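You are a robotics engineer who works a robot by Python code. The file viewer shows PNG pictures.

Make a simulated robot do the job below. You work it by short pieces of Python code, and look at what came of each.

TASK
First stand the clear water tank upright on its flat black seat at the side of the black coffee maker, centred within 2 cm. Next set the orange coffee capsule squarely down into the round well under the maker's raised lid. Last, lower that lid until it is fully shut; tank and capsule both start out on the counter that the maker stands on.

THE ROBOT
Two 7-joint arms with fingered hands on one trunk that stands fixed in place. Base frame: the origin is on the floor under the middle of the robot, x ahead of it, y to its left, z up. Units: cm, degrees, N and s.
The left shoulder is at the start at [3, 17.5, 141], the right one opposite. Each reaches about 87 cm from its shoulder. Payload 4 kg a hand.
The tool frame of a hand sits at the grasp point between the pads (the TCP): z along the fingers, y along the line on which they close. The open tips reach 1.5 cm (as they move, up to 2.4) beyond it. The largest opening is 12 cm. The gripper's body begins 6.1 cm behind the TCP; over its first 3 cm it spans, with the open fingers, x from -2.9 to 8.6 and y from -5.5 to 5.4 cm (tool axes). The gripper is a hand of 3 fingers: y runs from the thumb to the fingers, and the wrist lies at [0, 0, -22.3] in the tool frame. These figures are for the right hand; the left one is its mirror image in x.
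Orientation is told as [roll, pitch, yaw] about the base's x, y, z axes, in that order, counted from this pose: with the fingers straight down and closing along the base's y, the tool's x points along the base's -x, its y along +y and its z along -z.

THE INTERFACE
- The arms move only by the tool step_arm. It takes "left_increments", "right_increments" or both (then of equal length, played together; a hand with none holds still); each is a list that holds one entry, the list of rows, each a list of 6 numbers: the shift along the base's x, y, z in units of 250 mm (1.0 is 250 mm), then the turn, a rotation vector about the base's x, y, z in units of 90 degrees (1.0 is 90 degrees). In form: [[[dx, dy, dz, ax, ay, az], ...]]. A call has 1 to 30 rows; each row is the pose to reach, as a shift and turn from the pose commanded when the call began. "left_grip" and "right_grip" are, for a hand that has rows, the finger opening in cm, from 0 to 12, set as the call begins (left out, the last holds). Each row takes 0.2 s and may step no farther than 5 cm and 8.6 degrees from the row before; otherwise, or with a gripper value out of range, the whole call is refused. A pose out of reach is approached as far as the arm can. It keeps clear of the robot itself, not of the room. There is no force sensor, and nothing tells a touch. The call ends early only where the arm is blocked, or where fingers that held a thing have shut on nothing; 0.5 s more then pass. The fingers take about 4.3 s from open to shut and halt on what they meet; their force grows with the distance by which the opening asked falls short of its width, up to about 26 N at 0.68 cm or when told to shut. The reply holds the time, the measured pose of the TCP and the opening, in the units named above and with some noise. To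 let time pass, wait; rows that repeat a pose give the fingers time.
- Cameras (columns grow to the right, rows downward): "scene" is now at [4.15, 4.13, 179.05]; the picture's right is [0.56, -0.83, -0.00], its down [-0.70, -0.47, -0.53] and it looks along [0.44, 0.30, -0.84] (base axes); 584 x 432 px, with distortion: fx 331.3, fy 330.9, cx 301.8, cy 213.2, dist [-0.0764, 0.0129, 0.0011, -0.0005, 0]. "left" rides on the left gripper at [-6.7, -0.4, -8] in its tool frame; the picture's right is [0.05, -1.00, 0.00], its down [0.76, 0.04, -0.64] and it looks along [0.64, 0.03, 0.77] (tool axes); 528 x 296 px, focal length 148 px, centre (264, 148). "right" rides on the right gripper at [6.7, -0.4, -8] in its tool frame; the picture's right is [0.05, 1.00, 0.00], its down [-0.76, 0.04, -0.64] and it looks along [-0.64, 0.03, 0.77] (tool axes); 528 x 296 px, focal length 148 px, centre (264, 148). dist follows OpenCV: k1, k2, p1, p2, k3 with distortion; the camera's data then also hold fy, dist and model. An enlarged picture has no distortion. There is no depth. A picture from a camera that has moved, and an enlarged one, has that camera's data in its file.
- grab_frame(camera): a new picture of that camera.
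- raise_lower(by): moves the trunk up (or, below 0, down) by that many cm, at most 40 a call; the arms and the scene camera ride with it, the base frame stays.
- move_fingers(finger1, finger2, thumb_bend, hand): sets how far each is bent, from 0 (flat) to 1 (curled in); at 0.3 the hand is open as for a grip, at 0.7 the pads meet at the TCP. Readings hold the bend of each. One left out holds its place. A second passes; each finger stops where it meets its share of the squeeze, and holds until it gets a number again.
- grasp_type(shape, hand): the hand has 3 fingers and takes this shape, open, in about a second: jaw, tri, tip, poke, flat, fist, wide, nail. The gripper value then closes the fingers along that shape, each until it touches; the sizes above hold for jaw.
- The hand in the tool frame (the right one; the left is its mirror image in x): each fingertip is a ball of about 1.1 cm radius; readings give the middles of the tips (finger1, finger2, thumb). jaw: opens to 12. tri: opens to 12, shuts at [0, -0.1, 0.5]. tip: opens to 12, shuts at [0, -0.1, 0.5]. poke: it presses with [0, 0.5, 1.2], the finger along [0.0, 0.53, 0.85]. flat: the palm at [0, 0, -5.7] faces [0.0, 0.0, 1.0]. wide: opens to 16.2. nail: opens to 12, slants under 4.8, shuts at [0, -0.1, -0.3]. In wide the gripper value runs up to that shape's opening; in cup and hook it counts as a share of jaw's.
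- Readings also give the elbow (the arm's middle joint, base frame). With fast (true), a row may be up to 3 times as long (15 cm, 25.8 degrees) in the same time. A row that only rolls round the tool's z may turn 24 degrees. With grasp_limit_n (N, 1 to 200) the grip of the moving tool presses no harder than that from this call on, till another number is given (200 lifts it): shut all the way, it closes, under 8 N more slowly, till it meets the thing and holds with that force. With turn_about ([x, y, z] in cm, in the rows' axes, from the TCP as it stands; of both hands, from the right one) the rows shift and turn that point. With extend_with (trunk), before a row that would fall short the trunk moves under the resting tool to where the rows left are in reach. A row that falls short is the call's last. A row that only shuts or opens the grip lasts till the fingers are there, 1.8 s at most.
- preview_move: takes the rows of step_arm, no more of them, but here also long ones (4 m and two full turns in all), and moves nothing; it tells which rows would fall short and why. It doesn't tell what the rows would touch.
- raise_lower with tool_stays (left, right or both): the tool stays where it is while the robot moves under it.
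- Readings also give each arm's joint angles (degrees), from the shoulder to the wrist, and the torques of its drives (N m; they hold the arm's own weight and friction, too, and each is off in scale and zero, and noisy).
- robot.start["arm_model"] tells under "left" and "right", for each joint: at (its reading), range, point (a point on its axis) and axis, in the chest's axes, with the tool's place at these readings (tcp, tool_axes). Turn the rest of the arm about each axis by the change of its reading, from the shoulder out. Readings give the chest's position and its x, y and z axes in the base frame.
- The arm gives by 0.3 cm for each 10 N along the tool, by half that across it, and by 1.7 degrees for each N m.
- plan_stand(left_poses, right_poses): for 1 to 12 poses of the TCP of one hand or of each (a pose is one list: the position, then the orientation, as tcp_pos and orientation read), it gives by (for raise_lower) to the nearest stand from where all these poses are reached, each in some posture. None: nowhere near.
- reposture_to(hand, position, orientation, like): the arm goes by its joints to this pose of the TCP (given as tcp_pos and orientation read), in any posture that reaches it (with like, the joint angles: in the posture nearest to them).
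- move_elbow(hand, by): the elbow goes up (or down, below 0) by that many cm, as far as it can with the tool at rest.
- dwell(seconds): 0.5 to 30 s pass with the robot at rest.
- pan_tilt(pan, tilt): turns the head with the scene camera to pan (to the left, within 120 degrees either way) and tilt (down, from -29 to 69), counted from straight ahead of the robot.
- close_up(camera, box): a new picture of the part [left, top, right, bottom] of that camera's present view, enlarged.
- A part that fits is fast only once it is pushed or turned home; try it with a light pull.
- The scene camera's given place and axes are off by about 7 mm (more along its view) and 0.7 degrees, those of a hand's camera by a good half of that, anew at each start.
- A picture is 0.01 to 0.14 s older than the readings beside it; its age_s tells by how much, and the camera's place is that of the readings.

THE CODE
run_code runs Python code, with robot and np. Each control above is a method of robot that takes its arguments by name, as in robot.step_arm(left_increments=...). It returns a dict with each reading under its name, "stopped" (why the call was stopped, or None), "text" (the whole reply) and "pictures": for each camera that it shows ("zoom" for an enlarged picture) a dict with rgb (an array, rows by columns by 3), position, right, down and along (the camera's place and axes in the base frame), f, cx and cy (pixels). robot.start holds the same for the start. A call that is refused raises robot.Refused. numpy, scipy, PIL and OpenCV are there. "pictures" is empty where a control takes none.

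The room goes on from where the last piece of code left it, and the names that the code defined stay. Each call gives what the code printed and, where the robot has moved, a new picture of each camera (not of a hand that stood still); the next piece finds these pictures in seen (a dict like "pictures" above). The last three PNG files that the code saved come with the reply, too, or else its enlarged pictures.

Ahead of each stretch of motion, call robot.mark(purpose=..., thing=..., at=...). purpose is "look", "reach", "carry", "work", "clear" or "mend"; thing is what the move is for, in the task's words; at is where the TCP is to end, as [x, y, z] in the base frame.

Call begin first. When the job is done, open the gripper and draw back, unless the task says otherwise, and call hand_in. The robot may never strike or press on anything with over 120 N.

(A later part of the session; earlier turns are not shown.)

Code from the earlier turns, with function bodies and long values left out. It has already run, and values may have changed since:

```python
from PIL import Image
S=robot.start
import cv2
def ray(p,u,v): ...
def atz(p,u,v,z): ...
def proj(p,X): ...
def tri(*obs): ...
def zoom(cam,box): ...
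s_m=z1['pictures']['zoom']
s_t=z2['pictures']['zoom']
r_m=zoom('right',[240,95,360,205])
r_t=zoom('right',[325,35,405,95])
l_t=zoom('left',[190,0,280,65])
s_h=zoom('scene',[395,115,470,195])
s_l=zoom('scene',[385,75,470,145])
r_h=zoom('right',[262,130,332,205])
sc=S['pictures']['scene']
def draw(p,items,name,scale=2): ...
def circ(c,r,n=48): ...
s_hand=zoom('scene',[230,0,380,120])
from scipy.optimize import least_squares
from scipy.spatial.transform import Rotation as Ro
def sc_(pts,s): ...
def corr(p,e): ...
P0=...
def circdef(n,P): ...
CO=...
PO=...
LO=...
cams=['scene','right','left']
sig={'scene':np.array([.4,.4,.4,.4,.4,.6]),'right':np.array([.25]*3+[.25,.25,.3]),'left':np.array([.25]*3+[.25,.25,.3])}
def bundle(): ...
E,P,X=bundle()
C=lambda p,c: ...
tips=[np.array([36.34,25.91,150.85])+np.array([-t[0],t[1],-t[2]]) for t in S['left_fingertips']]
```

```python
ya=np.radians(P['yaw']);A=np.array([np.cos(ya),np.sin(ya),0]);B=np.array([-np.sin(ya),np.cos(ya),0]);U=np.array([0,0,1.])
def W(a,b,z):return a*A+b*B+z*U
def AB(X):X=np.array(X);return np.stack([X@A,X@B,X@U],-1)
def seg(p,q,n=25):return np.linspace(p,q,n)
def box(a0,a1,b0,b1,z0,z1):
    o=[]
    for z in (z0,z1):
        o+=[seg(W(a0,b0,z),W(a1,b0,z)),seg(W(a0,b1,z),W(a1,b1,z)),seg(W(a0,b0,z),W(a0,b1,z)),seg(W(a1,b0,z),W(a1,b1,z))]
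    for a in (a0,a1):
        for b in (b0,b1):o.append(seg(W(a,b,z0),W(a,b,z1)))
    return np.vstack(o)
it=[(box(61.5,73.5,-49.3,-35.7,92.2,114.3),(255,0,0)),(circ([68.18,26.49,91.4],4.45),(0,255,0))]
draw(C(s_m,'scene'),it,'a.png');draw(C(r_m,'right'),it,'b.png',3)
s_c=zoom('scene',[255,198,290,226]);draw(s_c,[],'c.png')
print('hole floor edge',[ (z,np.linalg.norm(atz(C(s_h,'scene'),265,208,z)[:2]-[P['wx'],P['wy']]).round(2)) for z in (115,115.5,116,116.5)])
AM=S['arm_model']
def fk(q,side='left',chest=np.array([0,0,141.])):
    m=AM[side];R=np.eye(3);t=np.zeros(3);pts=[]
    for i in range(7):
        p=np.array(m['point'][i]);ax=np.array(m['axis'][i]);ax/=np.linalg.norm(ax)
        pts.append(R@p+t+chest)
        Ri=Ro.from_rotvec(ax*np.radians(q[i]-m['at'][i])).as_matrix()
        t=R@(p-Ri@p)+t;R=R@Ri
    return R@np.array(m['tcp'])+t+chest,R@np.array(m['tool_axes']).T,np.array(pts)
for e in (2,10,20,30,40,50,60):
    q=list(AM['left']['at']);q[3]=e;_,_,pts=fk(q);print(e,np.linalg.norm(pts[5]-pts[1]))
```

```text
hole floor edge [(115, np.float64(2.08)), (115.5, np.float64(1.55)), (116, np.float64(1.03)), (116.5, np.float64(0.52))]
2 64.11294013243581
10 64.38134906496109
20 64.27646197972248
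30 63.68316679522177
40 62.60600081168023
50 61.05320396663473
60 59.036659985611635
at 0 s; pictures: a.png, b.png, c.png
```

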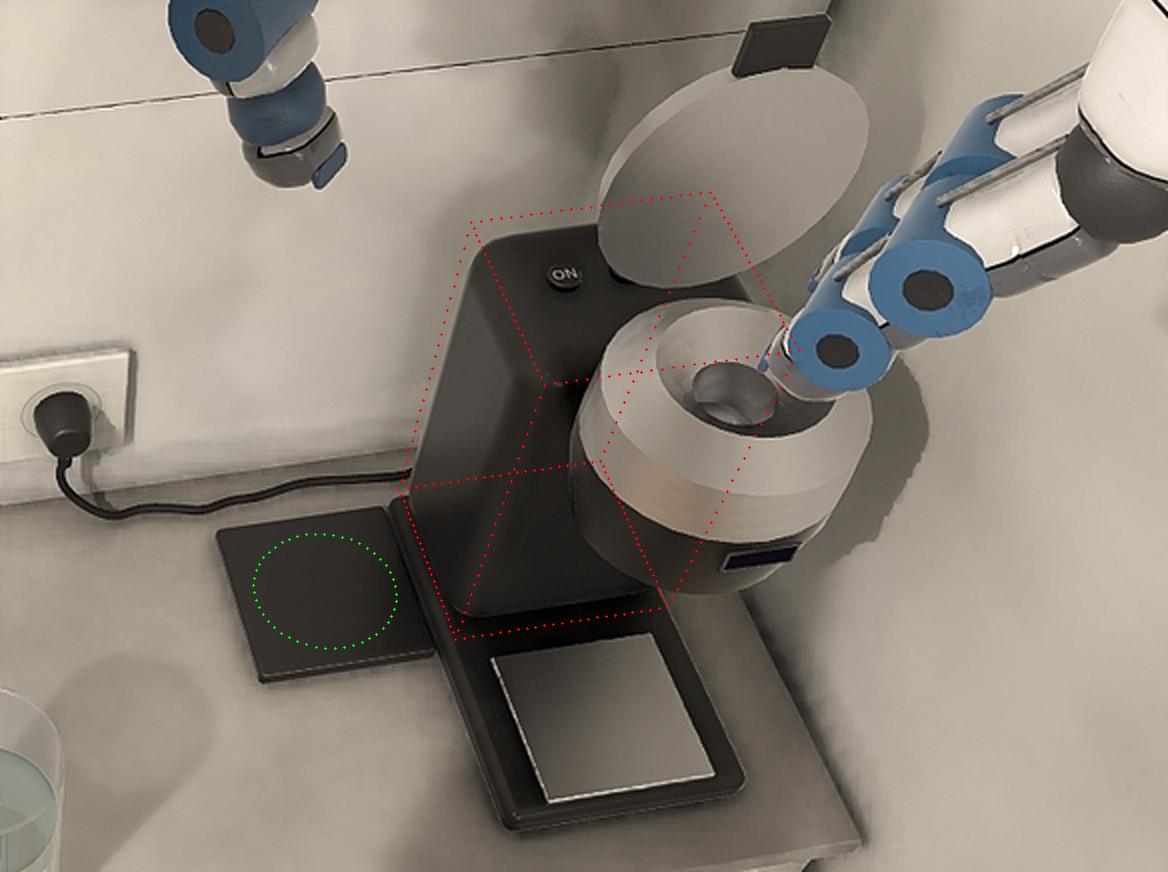

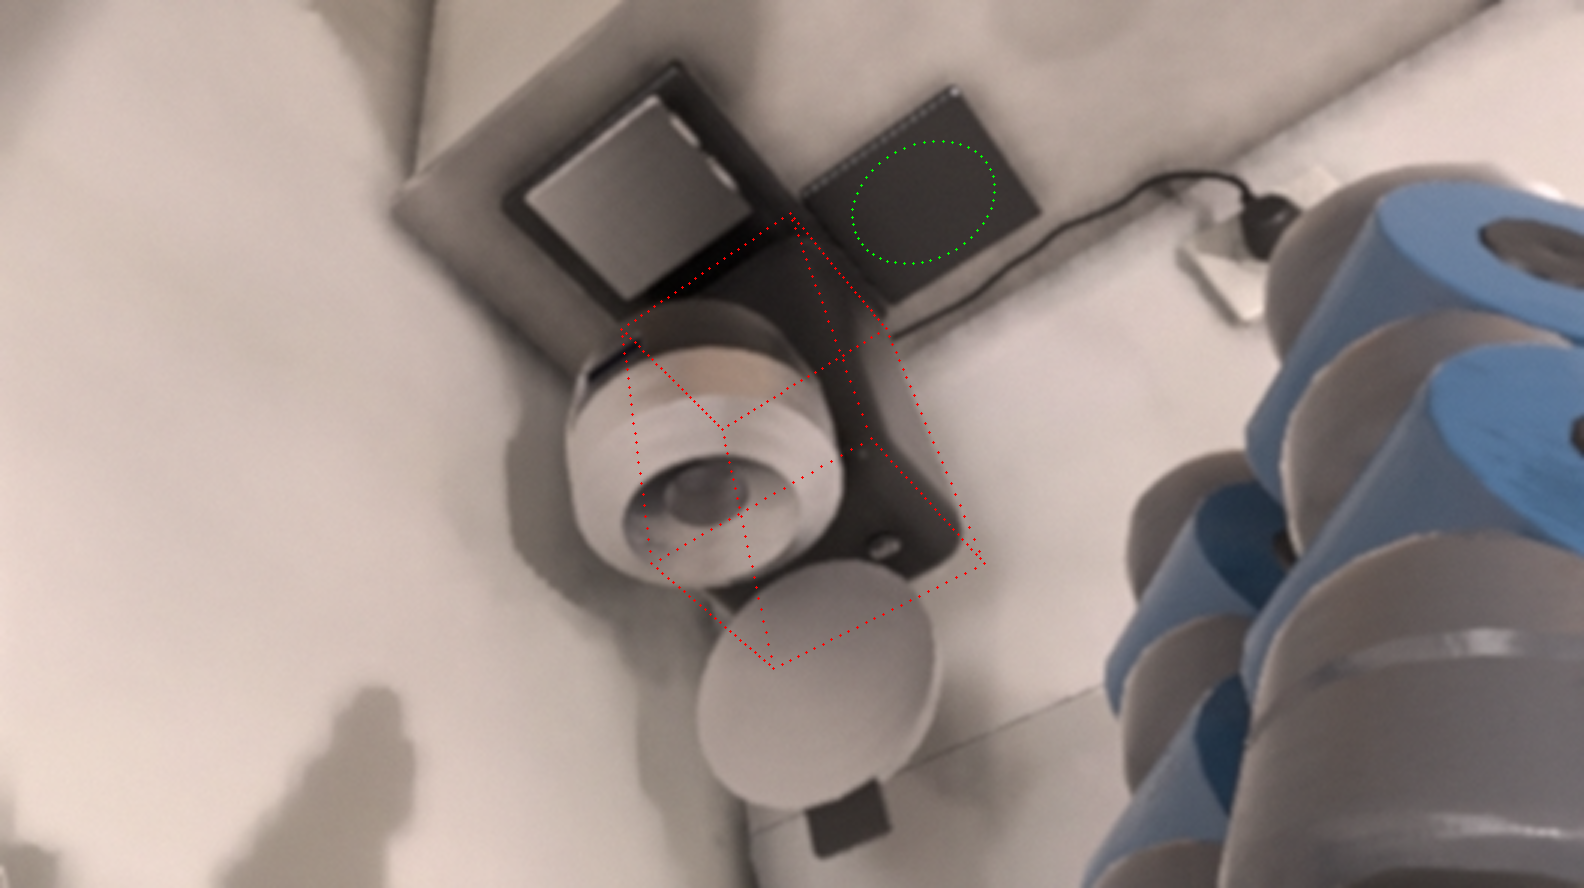

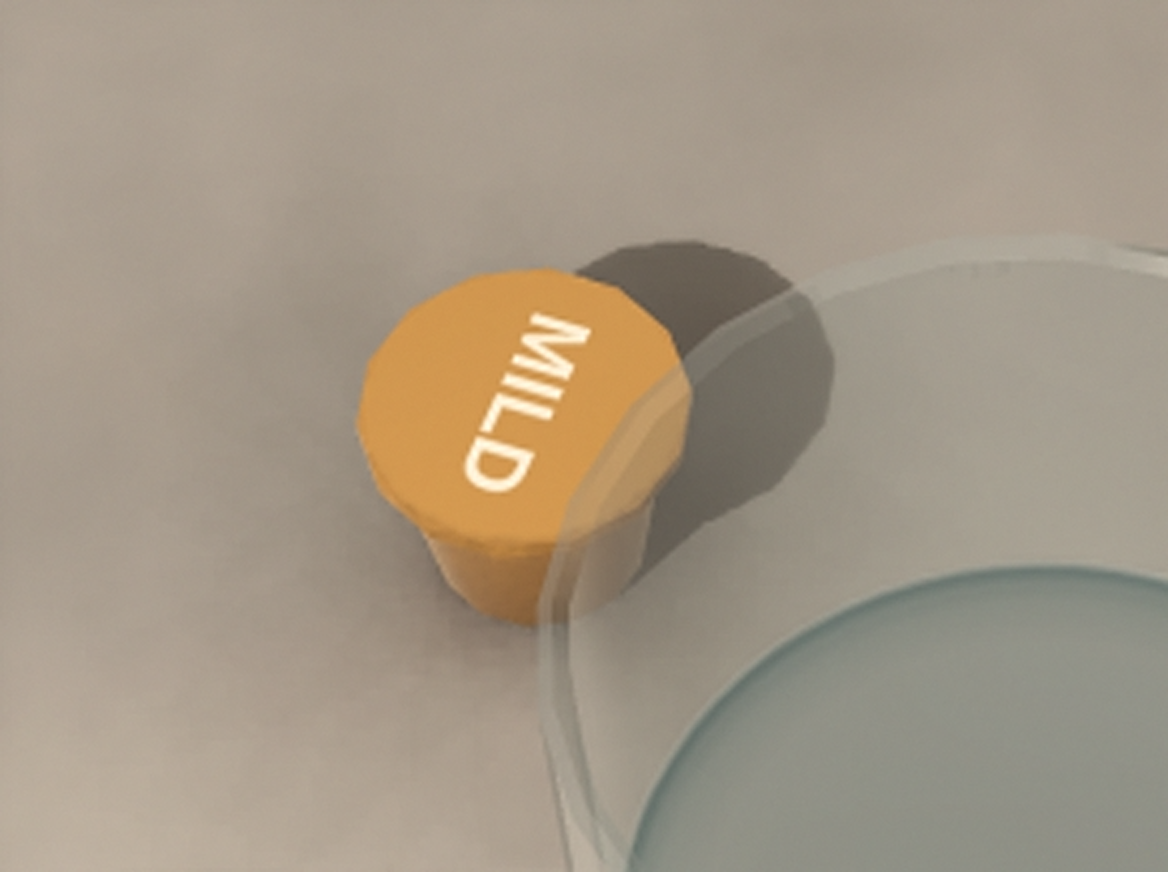

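```python
from scipy.spatial.transform import Slerp
from scipy.interpolate import CubicSpline
R0=Ro.from_matrix(np.diag([-1.,1,-1]))
def ori(r,p,y):return Ro.from_euler('xyz',[r,p,y],degrees=True)*R0
def rpy(R):return (R*R0.inv()).as_euler('xyz',degrees=True)
def tilt(yaw,t,az):
    # fingers lean by t degrees toward azimuth az
    ax=np.array([np.sin(np.radians(az)),-np.cos(np.radians(az)),0])
    return Ro.from_rotvec(ax*np.radians(t))*ori(0,0,yaw)
cmd={'p':np.array([36.4,25.88,150.78]),'R':ori(0,0,0)}
def torows(poses):
    return [[*map(float,(p-cmd['p'])/25),*map(float,(R*cmd['R'].inv()).as_rotvec(degrees=True)/90)] for p,R in poses]
def bez(c,t):
    c=np.array(c,float)
    while len(c)>1:c=c[:-1]*(1-t)+c[1:]*t
    return c[0]
def path(ctrl,R=None,step=4.0,rstep=7.5,nmin=3,rspan=(0,1)):
    R=cmd['R'] if R is None else R
    c=[cmd['p']]+[np.array(x,float) for x in ctrl]
    ts=np.linspace(0,1,200);pts=np.array([bez(c,t) for t in ts]);L=np.r_[0,np.cumsum(np.linalg.norm(np.diff(pts,axis=0),axis=1))]+ts*1e-6
    sl=Slerp([0,1],Ro.concatenate([cmd['R'],R]))
    for n in range(nmin,200):
        u=np.linspace(0,1,1001);v=np.minimum(1,np.minimum(u,1-u)/.3);v=np.sin(v*np.pi/2);s=np.cumsum(v);s=(s-s[0])/(s[-1]-s[0])
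        ss=np.interp(np.arange(0,n+1)/n,u,s)
        poses=[(bez(c,np.interp(x*L[-1],L,ts)),sl(float(np.clip((x-rspan[0])/(rspan[1]-rspan[0]),0,1)))) for x in ss]
        if all(np.linalg.norm(a[0]-b[0])<=step and np.degrees((a[1]*b[1].inv()).magnitude())<=rstep for a,b in zip(poses,poses[1:])):return poses[1:]
def show(r):
    print('stopped',r['stopped'],'t',r['clock'])
    for k in ('tcp_pos','orientation','width','bend','fingertips','joint angles','joint torques','elbow'):print(' ',k,r['left_'+k])
    print('  cmd',cmd['p'],rpy(cmd['R']),'chest',r['chest position'])
def run(poses,**kw):
    global last
    r=robot.step_arm(left_increments=[torows(poses)],**kw)
    cmd['p'],cmd['R']=np.array(poses[-1][0]),poses[-1][1]
    last=r;show(r)
    if r['stopped']:print(r['text'])
    return r
def prev(poses):
    r=robot.preview_move(left_increments=[torows(poses)]);print(r['text']);return r
Rt=ori(0,-20,0)
r=prev([(np.array([39.2,32.2,112]),Rt),(np.array([39.2,32.2,102.5]),Rt),(np.array([39.2,32.2,107]),Rt),(np.array([67.9,26.5,106]),Rt),(np.array([67.9,26.5,103]),Rt),(np.array([66,27,112]),Rt),
 (np.array([44,42.6,104]),tilt(-70,13,30)),(np.array([44,42.6,93.5]),tilt(-100,13,30)),(np.array([55,25,128]),tilt(-130,13,0)),(np.array([69.8,9.4,126]),tilt(-145,13,-7)),(np.array([69.8,9.4,120]),tilt(-145,13,-7))])
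```

```text
every row is in reach
left fingertips at the last pose, as now bent (base frame): [[72.7, 2.7, 120.4], [75.1, 4.5, 120.9], [65.9, 15.3, 118.7]]
at 0 s; pictures: scene
```

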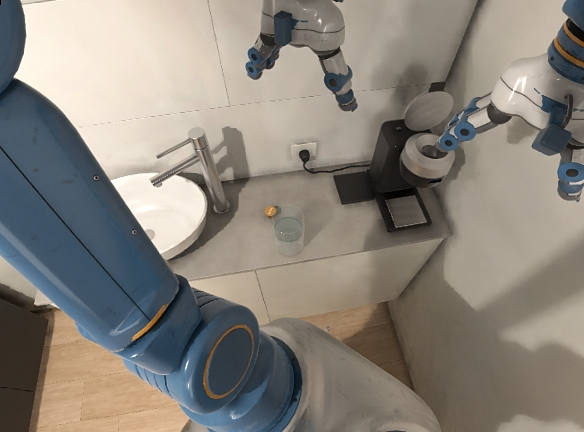

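```python
robot.mark(purpose='reach',thing='clear water tank',at=[39.2,32.2,102.5])
r=run(path([[39.2,32.2,125],[39.2,32.2,111]],Rt,step=4.5))
l1=robot.grab_frame(camera='left')['pictures']['left']
it=[(circ([P['tx'],P['ty'],P['tz']],P['tr']),(255,0,0)),(circ([P['tx'],P['ty'],P['waz']],P['war']),(0,0,255)),(circ([P['tx'],P['ty'],P['zc']],P['tr']),(0,255,0)),(circ([P['cx'],P['cy'],P['cz']],P['cr']),(255,0,0))]
draw(C(l1,'left'),it,'a.png',3)
```

```text
stopped None t 2.9
  tcp_pos [39.38, 32.37, 111.09]
  orientation [-0.1, -20.0, -0.1]
  width 11.98
  bend [0.3, 0.3, 0.3]
  fingertips [[-1.5, 7.11, 0.49], [1.47, 7.06, 0.53], [-0.05, -7.24, 0.31]]
  joint angles [-2.5, 41.7, -38.6, 130.4, -49.7, -19.8, 115.6]
  joint torques [-5.05, -10.88, 0.39, -2.32, 0.24, -0.35, 0.02]
  elbow [27.27, 26.36, 162.06]
  cmd [ 39.2  32.2 111. ] [  0. -20.   0.] chest [-0.06, 0.02, 140.99]
at 3 s; pictures: scene, left, a.png
```

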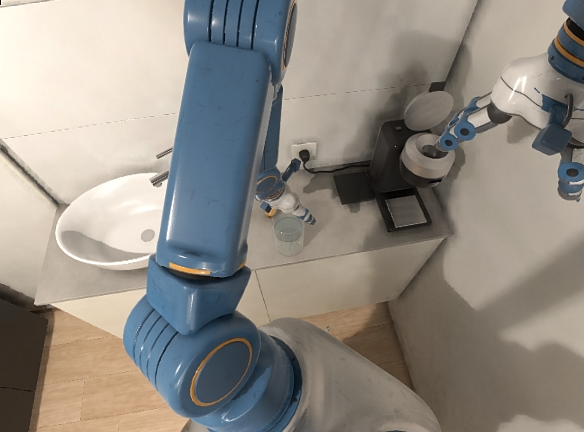

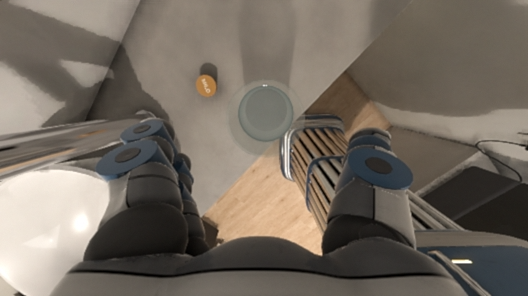

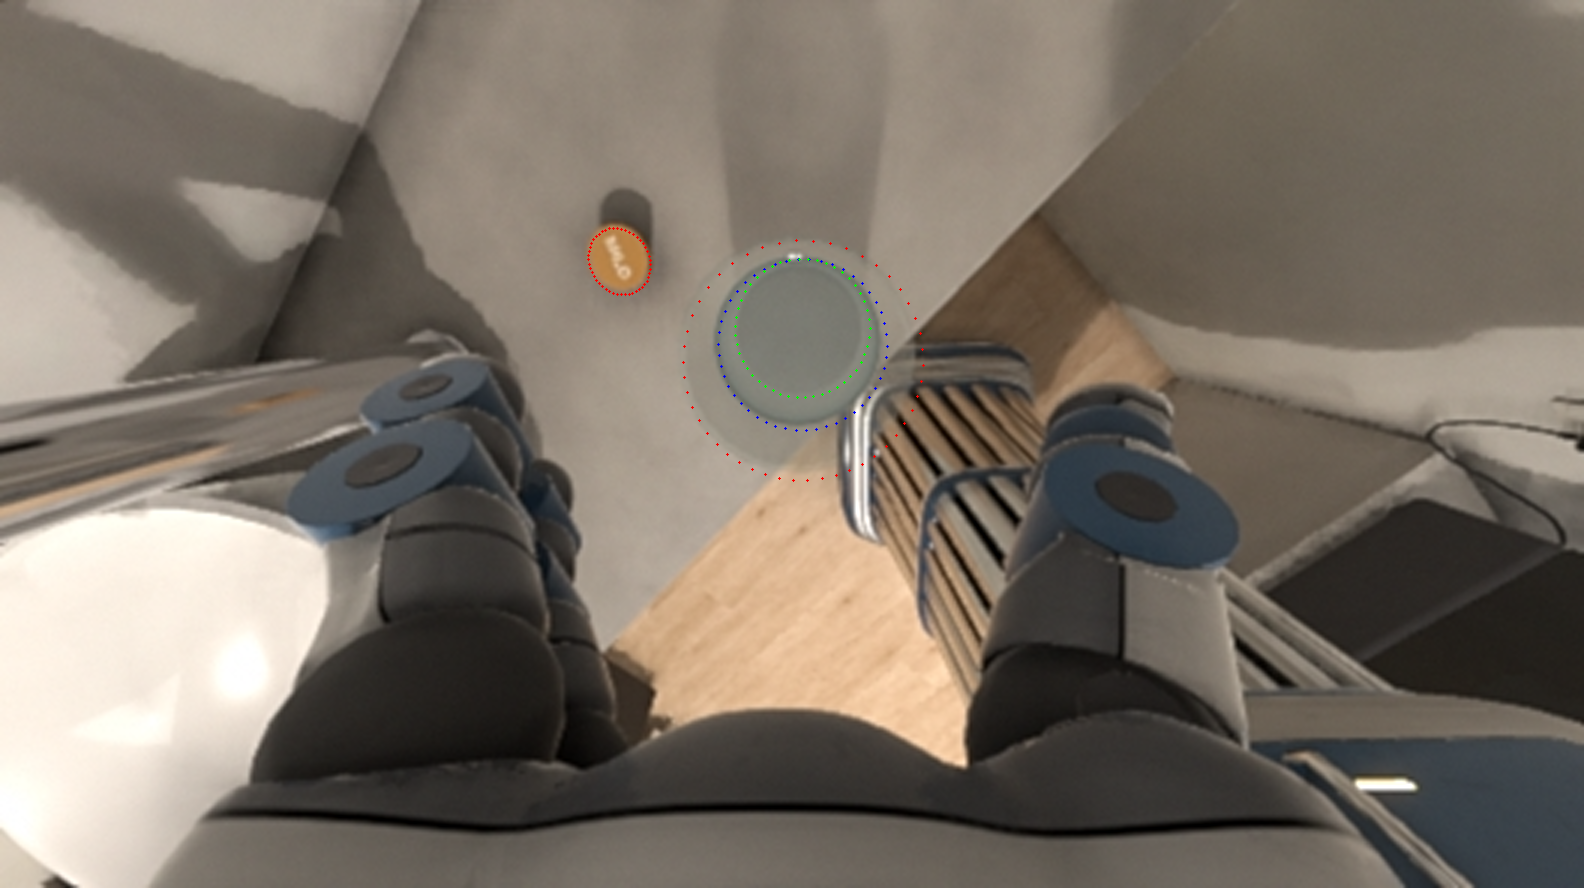

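```python
l1z=zoom('left',[170,60,340,170]);draw(l1z,[],'a.png',3)
s1z=zoom('scene',[250,180,340,262]);draw(s1z,[],'b.png',2)
for i in range(3):
    g=robot.grab_frame(camera='left');print(g['pictures']['left']['position'],g.get('left_tcp_pos'))
print(fk(last['left_joint angles'],chest=np.array(last['chest position']))[0])
```

```text
[ 42.83  31.98 121.1 ] None
[ 42.83  31.98 121.1 ] None
[ 42.83  31.98 121.1 ] None
[ 39.1   32.36 111.23]
at 3 s; pictures: a.png, b.png
```

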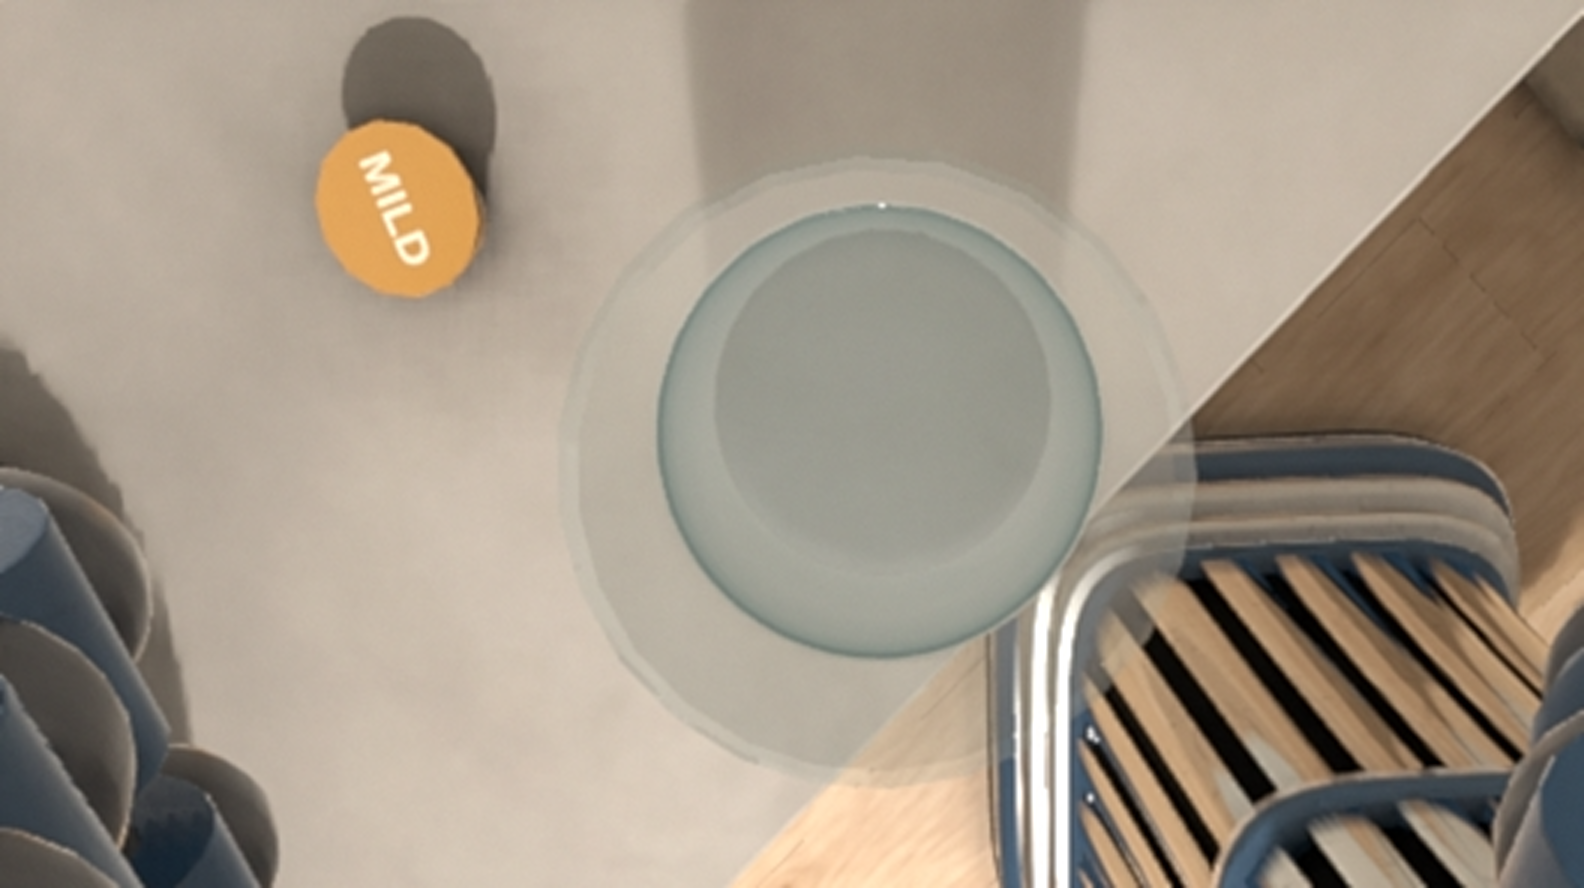

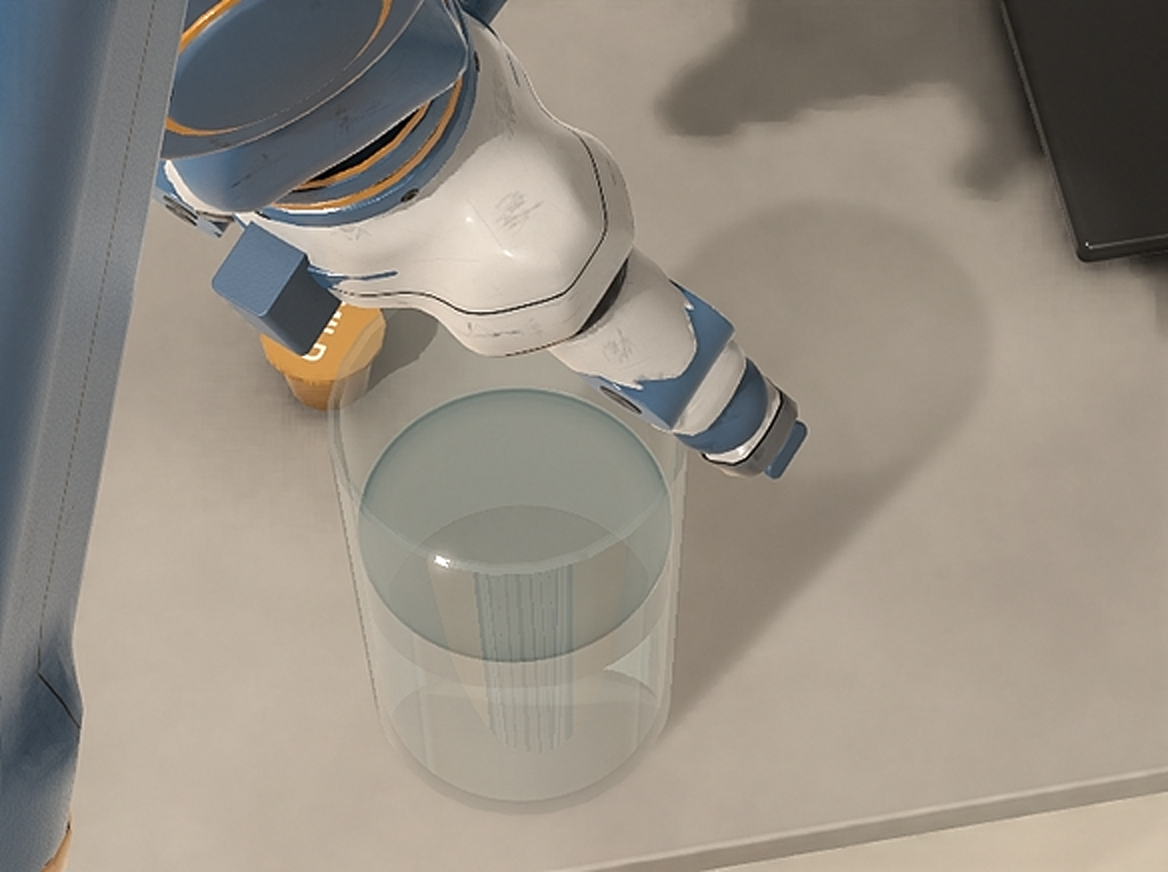

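```python
CO+=[('left',l1z,'water',sc_([(657,430),(690,310),(770,235),(880,204),(990,235),(1070,310),(1102,430),(1072,545),(990,630),(880,658),(770,628),(690,550)],3)),
('left',l1z,'rim',sc_([(558,460),(600,290),(720,185),(880,151),(1040,193),(1150,308),(1197,480),(1130,665),(890,787),(740,760),(620,660)],3)),
('left',l1z,'cap',sc_([(317,205),(333,148),(385,120),(445,143),(484,215),(465,272),(415,296),(350,270)],3))]
LO+=[('left',l1z,527,3),('left',l1z,400,135)]
E,P,X=bundle()
def intool(p,pos,R):
    q=dict(p);Ri=R.inv()
    for k in ('right','down','along'):q[k]=Ri.apply(p[k])
    q['position']=Ri.apply(p['position']-np.array(pos));return q
h0=intool(C(s_hand,'scene'),[36.4,25.88,150.78],ori(0,0,0));h1=intool(C(s1z,'scene'),[39.3,32.3,111.05],Rt)
print(tri((h0,216,76),(h1,130,158)),tri((h0,220,173),(h1,153,178)),tri((h0,181,62),(h1,106,143)),tri((h0,246,54),(h1,153,127)))
```

```text
cost 21.773304926552466 309
{'scene': array([-0.18,  0.07, -0.39,  0.04,  0.02, -0.23]), 'right': array([-0.24, -0.25, -0.06, -0.02,  0.15,  0.18]), 'left': array([ 0.  , -0.26, -0.02, -0.02,  0.2 ,  0.03])}
{'wx': '70.38±0.44', 'wy': '9.44±0.23', 'fz': '119.11±0.45', 'fr': '4.15±0.05', 'hz': '117.55±0.46', 'hr': '2.04±0.04', 'oz': '117.57±0.46', 'orad': '6.34±0.06', 'bz': '114.46±0.52', 'br': '6.60±0.19', 'tx': '39.65±0.20', 'ty': '32.42±0.21', 'tz': '104.10±0.29', 'tr': '4.51±0.03', 'waz': '98.66±0.32', 'war': '4.13±0.03', 'cx': '44.53±0.21', 'cy': '43.04±0.26', 'cz': '92.37±0.43', 'cr': '1.83±0.03', 'lx': '75.09±0.52', 'ly': '14.10±0.25', 'lz': '124.47±0.43', 'lr': '6.25±0.08', 'lang': '91.19±0.75', 'yaw': '44.76±0.24', 'zc': '90.02±0.40', 'af': '44.85±0.22'}
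{'s1': array([61.15, 26.83, 89.74]), 's2': array([69.06, 34.89, 90.25]), 'cc': array([71.17, -7.77, 89.73]), 't1': array([61.98,  8.26, 91.45]), 't3': array([69.38, 15.47, 91.45]), 'on': array([ 76.48,  20.43, 114.47]), 'tabL': array([ 74.54,  15.86, 132.59]), 'tabR': array([ 76.45,  13.21, 132.95])}
(array([  4.5 ,  -0.44, -10.8 ]), [0.14, 0.14]) (array([ 4.5 , -0.49, -7.82]), [0.09, 0.09]) (array([  4.49,   0.83, -10.82]), [0.1, 0.1]) (array([  2.97,  -0.5 , -10.8 ]), [0.09, 0.09])
at 3 s; pictures: none, as the robot has not moved
```

```python
robot.mark(purpose='reach',thing='clear water tank',at=[39.3,32.35,102.1])
r=run(path([[39.3,32.35,102.1]],step=2.2))
r=run([(cmd['p'],cmd['R'])],left_grip=0)
l2=zoom('left',[100,20,430,260]);s2=zoom('scene',[250,180,340,262])
```

```text
stopped None t 4.6
  tcp_pos [39.31, 32.48, 102.39]
  orientation [-0.1, -20.0, -0.1]
  width 11.98
  bend [0.3, 0.3, 0.3]
  fingertips [[-1.5, 7.11, 0.49], [1.47, 7.06, 0.53], [-0.05, -7.24, 0.31]]
  joint angles [1.8, 59.8, -37.8, 122.9, -40.7, -30.7, 111.9]
  joint torques [-5.53, -12.49, -0.51, -1.36, 0.23, -0.56, 0.03]
  elbow [33.11, 25.34, 153.28]
  cmd [ 39.3   32.35 102.1 ] [  0. -20.   0.] chest [-0.08, 0.02, 141.06]
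stopped None t 8.0
  tcp_pos [39.4, 32.52, 102.26]
  orientation [-0.1, -19.9, -0.1]
  width 8.29
  bend [0.42, 0.44, 0.42]
  fingertips [[-1.43, 5.19, 0.52], [1.56, 5.02, 0.51], [-0.01, -5.31, 0.39]]
  joint angles [1.8, 59.8, -37.9, 122.9, -40.7, -30.7, 111.8]
  joint torques [-4.91, -14.64, -0.62, -1.71, 0.18, -0.7, 0.15]
  elbow [33.11, 25.34, 153.28]
  cmd [ 39.3   32.35 102.1 ] [  0. -20.   0.] chest [-0.03, 0.05, 141.06]
at 8 s; pictures: scene, left, 024_zoom.png, 025_zoom.png
```

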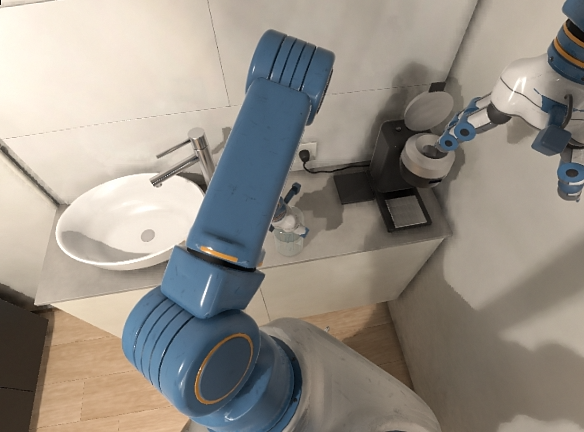

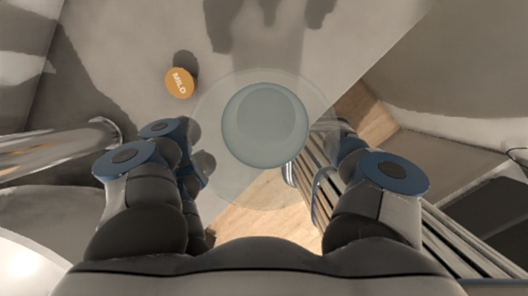

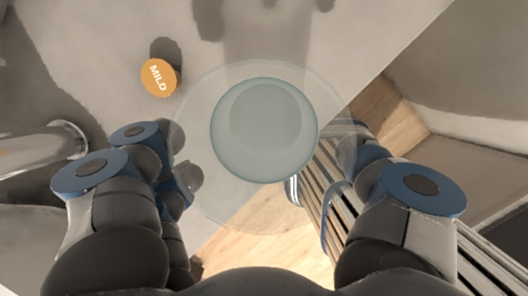

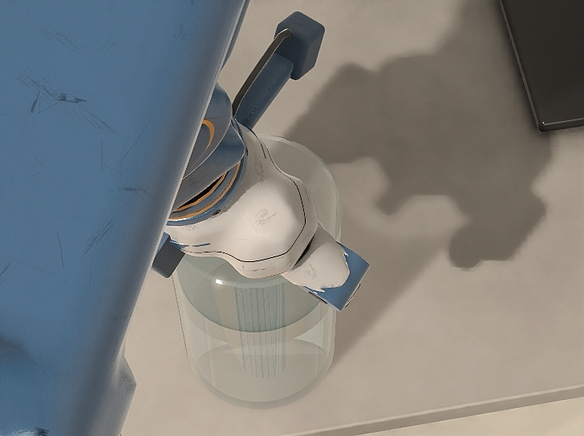

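```python
seat=np.array([atz(C(s_m,'scene'),u,v,90.5) for u,v in [(130,338),(108,265),(193,253),(219,324)]]);print(seat,seat.mean(0))
l2f=seen['left']
robot.mark(purpose='carry',thing='clear water tank',at=[68.4,26.7,102.6])
r=run(path([[39.3,32.35,108],[45,31.5,107],[62,28.5,107],[68.2,26.8,105.3]],step=2.0))
l3=zoom('left',[150,40,380,220]);s3=zoom('scene',[315,130,415,220]);r3=zoom('right',[275,85,365,160])
draw(l3,[],'a.png',3);draw(s3,[],'b.png',2);draw(r3,[],'c.png',2)
```

```text
[[60.78 26.7  90.5 ]
 [68.97 34.88 90.5 ]
 [77.   26.76 90.5 ]
 [68.84 18.68 90.5 ]] [68.9  26.75 90.5 ]
stopped None t 12.6
  tcp_pos [68.41, 26.76, 105.24]
  orientation [-0.1, -19.7, -0.2]
  width 8.32
  bend [0.42, 0.44, 0.42]
  fingertips [[-1.43, 5.19, 0.52], [1.56, 5.02, 0.51], [-0.01, -5.31, 0.39]]
  joint angles [19.4, 74.8, 13.6, 54.0, -47.2, 34.1, 103.5]
  joint torques [-8.76, -22.21, 5.7, -6.25, -0.01, -1.04, 0.08]
  elbow [34.32, 28.97, 142.51]
  cmd [ 68.2  26.8 105.3] [  0. -20.   0.] chest [0.08, 0.03, 140.92]
at 13 s; pictures: scene, left, a.png, b.png, c.png
```

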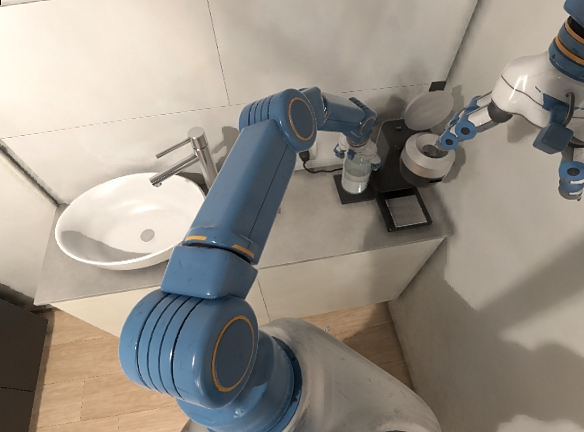

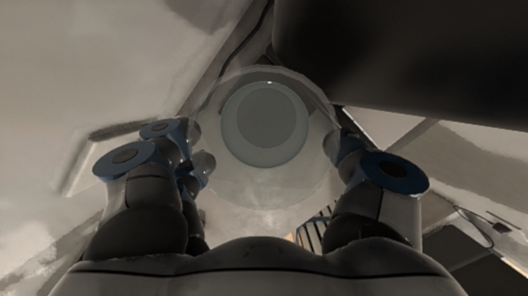

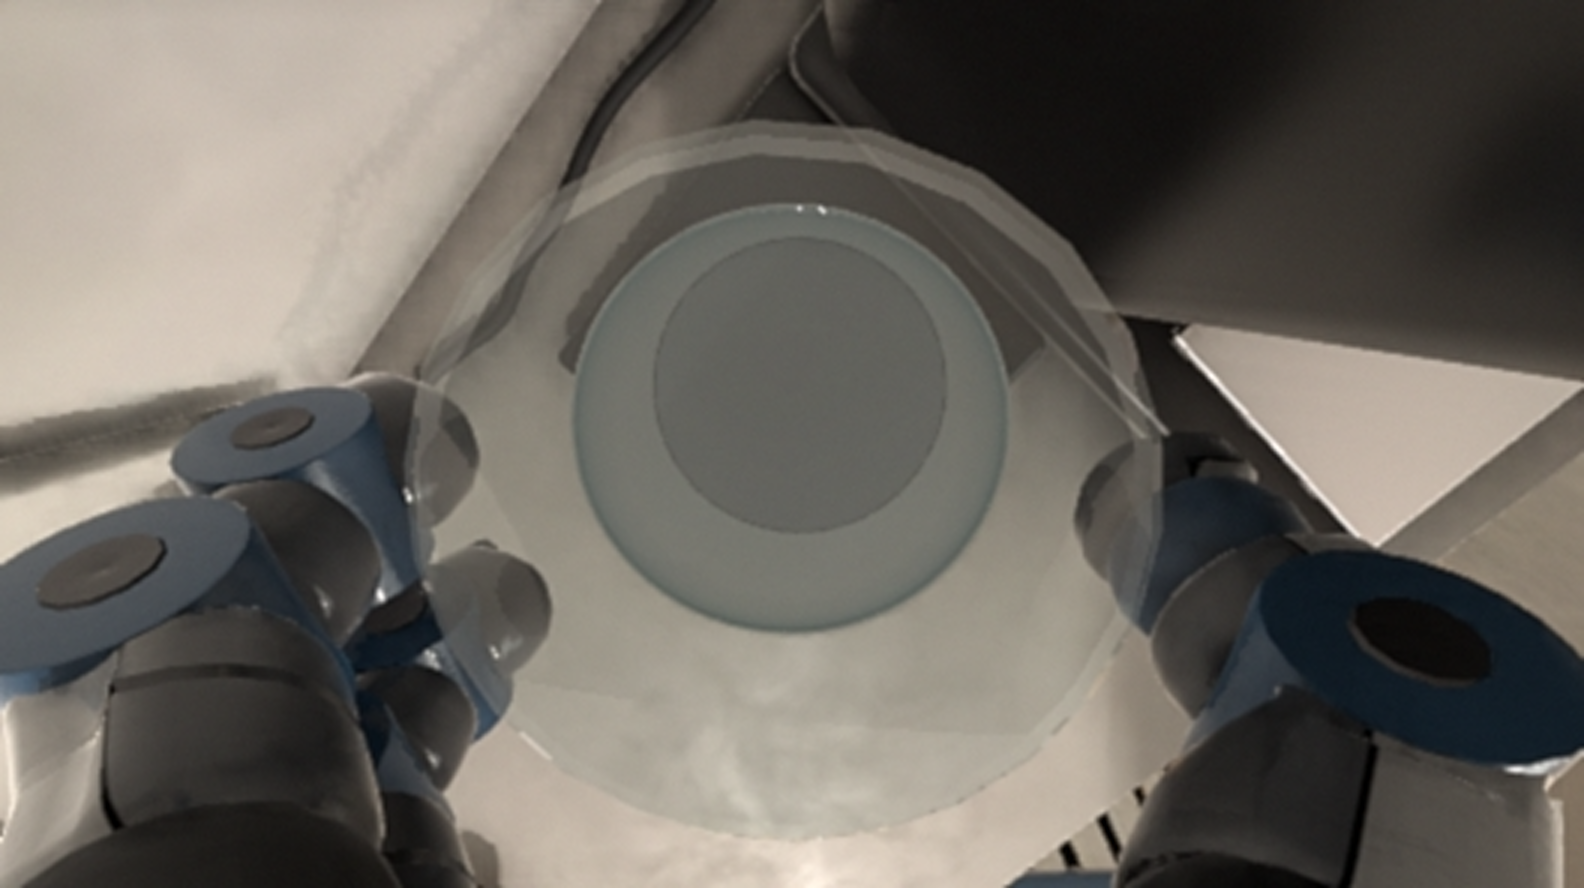

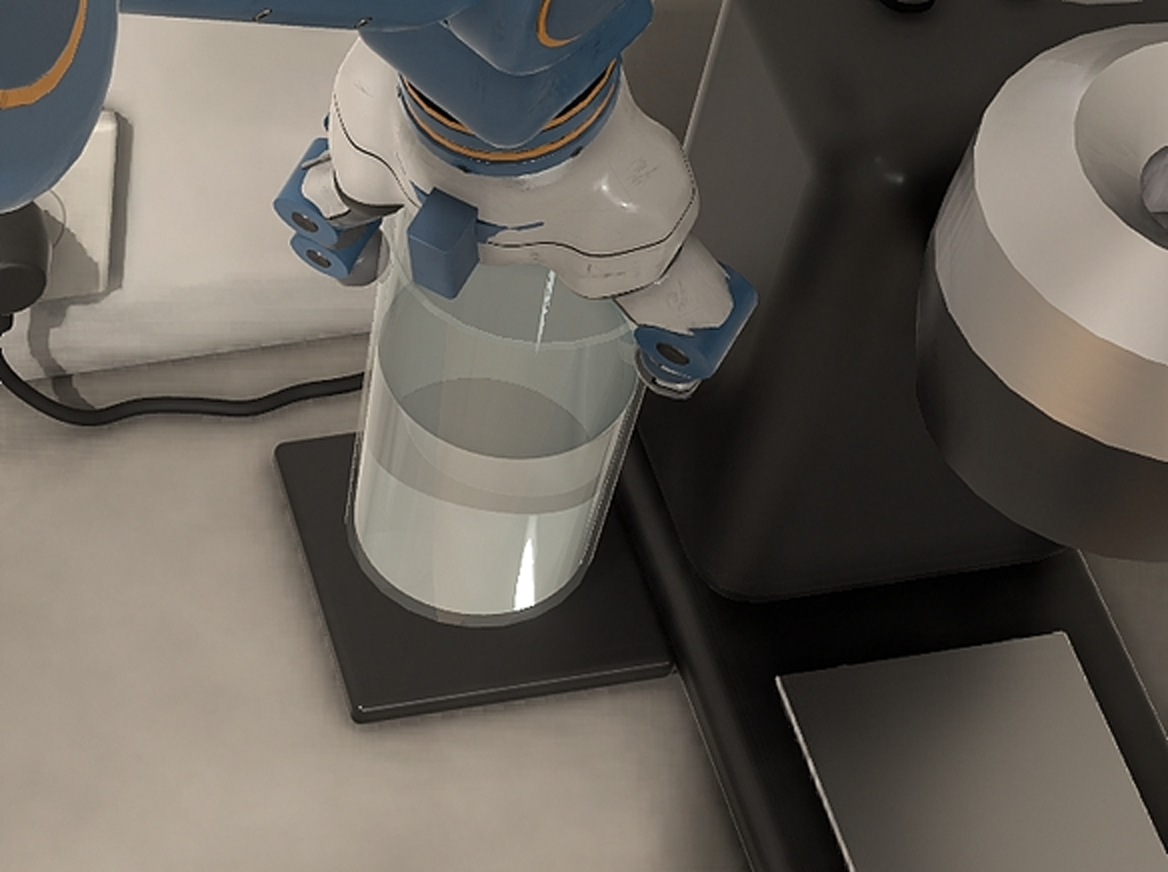

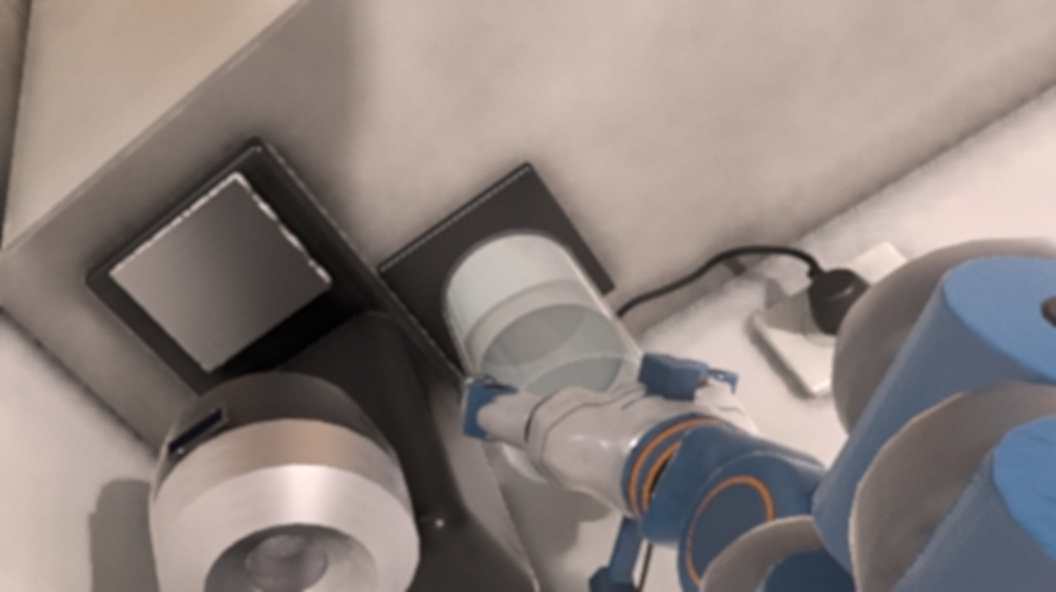

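```python
PO['t3']=[('scene',s3,388,339),('right',r3,166,141),('left',l3,391.5,112)]
PO['t1']=[('scene',s_m,273,401),('right',r3,119,85.5),('left',l3,459,183)]
PO['s2']=[('scene',s3,137,221.5),('right',r3,307,144),('left',l3,185.5,118)]
PO['s4']=[('scene',s3,337,331),('right',r3,190,136),('left',l3,349,115.5)]
PO['s1']=[('scene',s3,177,355.5),('right',r3,264,83)]
E,P,X=bundle()
print('seat mid',(X['s2']+X['s4'])/2)
def fitc(obs,c0,r0,fixr=False,N=U):
    def res(x):
        r=[]
        for q,pts in obs:
            d=((pts[:,0:1]-q['cx'])/q['f'])*q['right']+((pts[:,1:2]-q['cy'])/q['f'])*q['down']+q['along']
            H=q['position']+d*(((x[:3]-q['position'])@N)/(d@N))[:,None]
            r.append(np.linalg.norm(H-x[:3],axis=1)-(r0 if fixr else x[3]))
        return np.concatenate(r)
    s=least_squares(res,np.r_[c0,r0]);return s.x,np.sqrt(np.mean(s.fun**2)).round(3)
print('rim',fitc([(C(l3,'left'),sc_([(790,119),(975,168),(1125,322),(1163,480),(1050,730),(800,840),(540,755),(408,480),(470,275),(600,165)],3))],[68.7,26.7,107],4.51,True))
print('floor now',fitc([(C(l3,'left'),sc_([(800,236),(946,380),(800,534),(654,380),(900,277),(697,280),(905,487),(697,487)],3))],[68.7,26.7,94],4.13,True))
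print('floor before',fitc([(C(l1z,'left'),sc_([(885,228),(1051,400),(885,575),(715,400),(1003,280),(766,277)],3))],[39.7,32.7,91],4.13,True))
print('foot scene',fitc([(C(s3,'scene'),sc_([(347,530),(365,575),(410,610),(480,627),(550,610),(590,570)],2)),(C(r3,'right'),sc_([(443,295),(460,255),(490,234),(525,228),(560,242)],2))],[68.7,26.7,94],4.5,True))
```

```text
cost 23.279977906931165 327
{'scene': array([-0.16,  0.09, -0.43, -0.01,  0.06, -0.38]), 'right': array([-0.27, -0.27, -0.1 , -0.05,  0.19,  0.11]), 'left': array([ 0.04, -0.33,  0.04, -0.05,  0.16,  0.12])}
{'wx': '70.52±0.43', 'wy': '9.43±0.22', 'fz': '119.06±0.44', 'fr': '4.16±0.05', 'hz': '117.49±0.45', 'hr': '2.05±0.04', 'oz': '117.51±0.45', 'orad': '6.36±0.06', 'bz': '114.39±0.51', 'br': '6.63±0.19', 'tx': '39.68±0.20', 'ty': '32.47±0.21', 'tz': '103.98±0.26', 'tr': '4.52±0.03', 'waz': '98.53±0.29', 'war': '4.13±0.03', 'cx': '44.58±0.21', 'cy': '43.11±0.25', 'cz': '92.24±0.40', 'cr': '1.84±0.03', 'lx': '75.23±0.50', 'ly': '14.11±0.24', 'lz': '124.45±0.43', 'lr': '6.28±0.07', 'lang': '91.19±0.75', 'yaw': '44.78±0.24', 'zc': '89.88±0.36', 'af': '44.88±0.22'}
{'s1': array([61.57, 27.  , 89.21]), 's2': array([69.44, 35.09, 90.04]), 'cc': array([71.31, -7.85, 89.61]), 't1': array([61.76,  8.11, 92.06]), 't3': array([69.09, 15.42, 91.81]), 'on': array([ 76.65,  20.46, 114.4 ]), 'tabL': array([ 74.68,  15.88, 132.59]), 'tabR': array([ 76.58,  13.22, 132.96]), 's4': array([68.83, 18.82, 90.44])}
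seat mid [69.13 26.96 90.24]
rim (array([ 68.71,  27.09, 106.85,   4.51]), np.float64(0.033))
floor now (array([68.38, 26.95, 94.37,  4.13]), np.float64(0.032))
floor before (array([39.52, 32.49, 90.97,  4.13]), np.float64(0.01))
foot scene (array([68.94, 27.05, 92.02,  4.5 ]), np.float64(0.117))
at 13 s; pictures: none, as the robot has not moved
```

```python
robot.mark(purpose='carry',thing='clear water tank',at=[68.6,26.75,102.65])
r=run(path([[68.6,26.75,104.2],[68.6,26.75,102.62]],step=0.6))
l4=zoom('left',[150,40,380,220]);s4=zoom('scene',[315,130,415,220])
draw(l4,[],'a.png',3);draw(s4,[],'b.png',2)
```

```text
stopped None t 14.2
  tcp_pos [68.74, 26.82, 103.44]
  orientation [0.4, -20.4, -0.1]
  width 8.18
  bend [0.42, 0.44, 0.42]
  fingertips [[-1.65, 5.16, 0.5], [1.52, 4.96, 0.55], [0.06, -5.31, 0.34]]
  joint angles [19.3, 78.5, 13.2, 49.7, -46.9, 33.6, 102.3]
  joint torques [-5.24, -15.55, 3.3, -3.58, 0.0, -0.23, 0.03]
  elbow [34.99, 28.39, 140.26]
  cmd [ 68.6   26.75 102.62] [  0. -20.   0.] chest [-0.07, 0.04, 140.9]
at 14 s; pictures: scene, left, a.png, b.png
```

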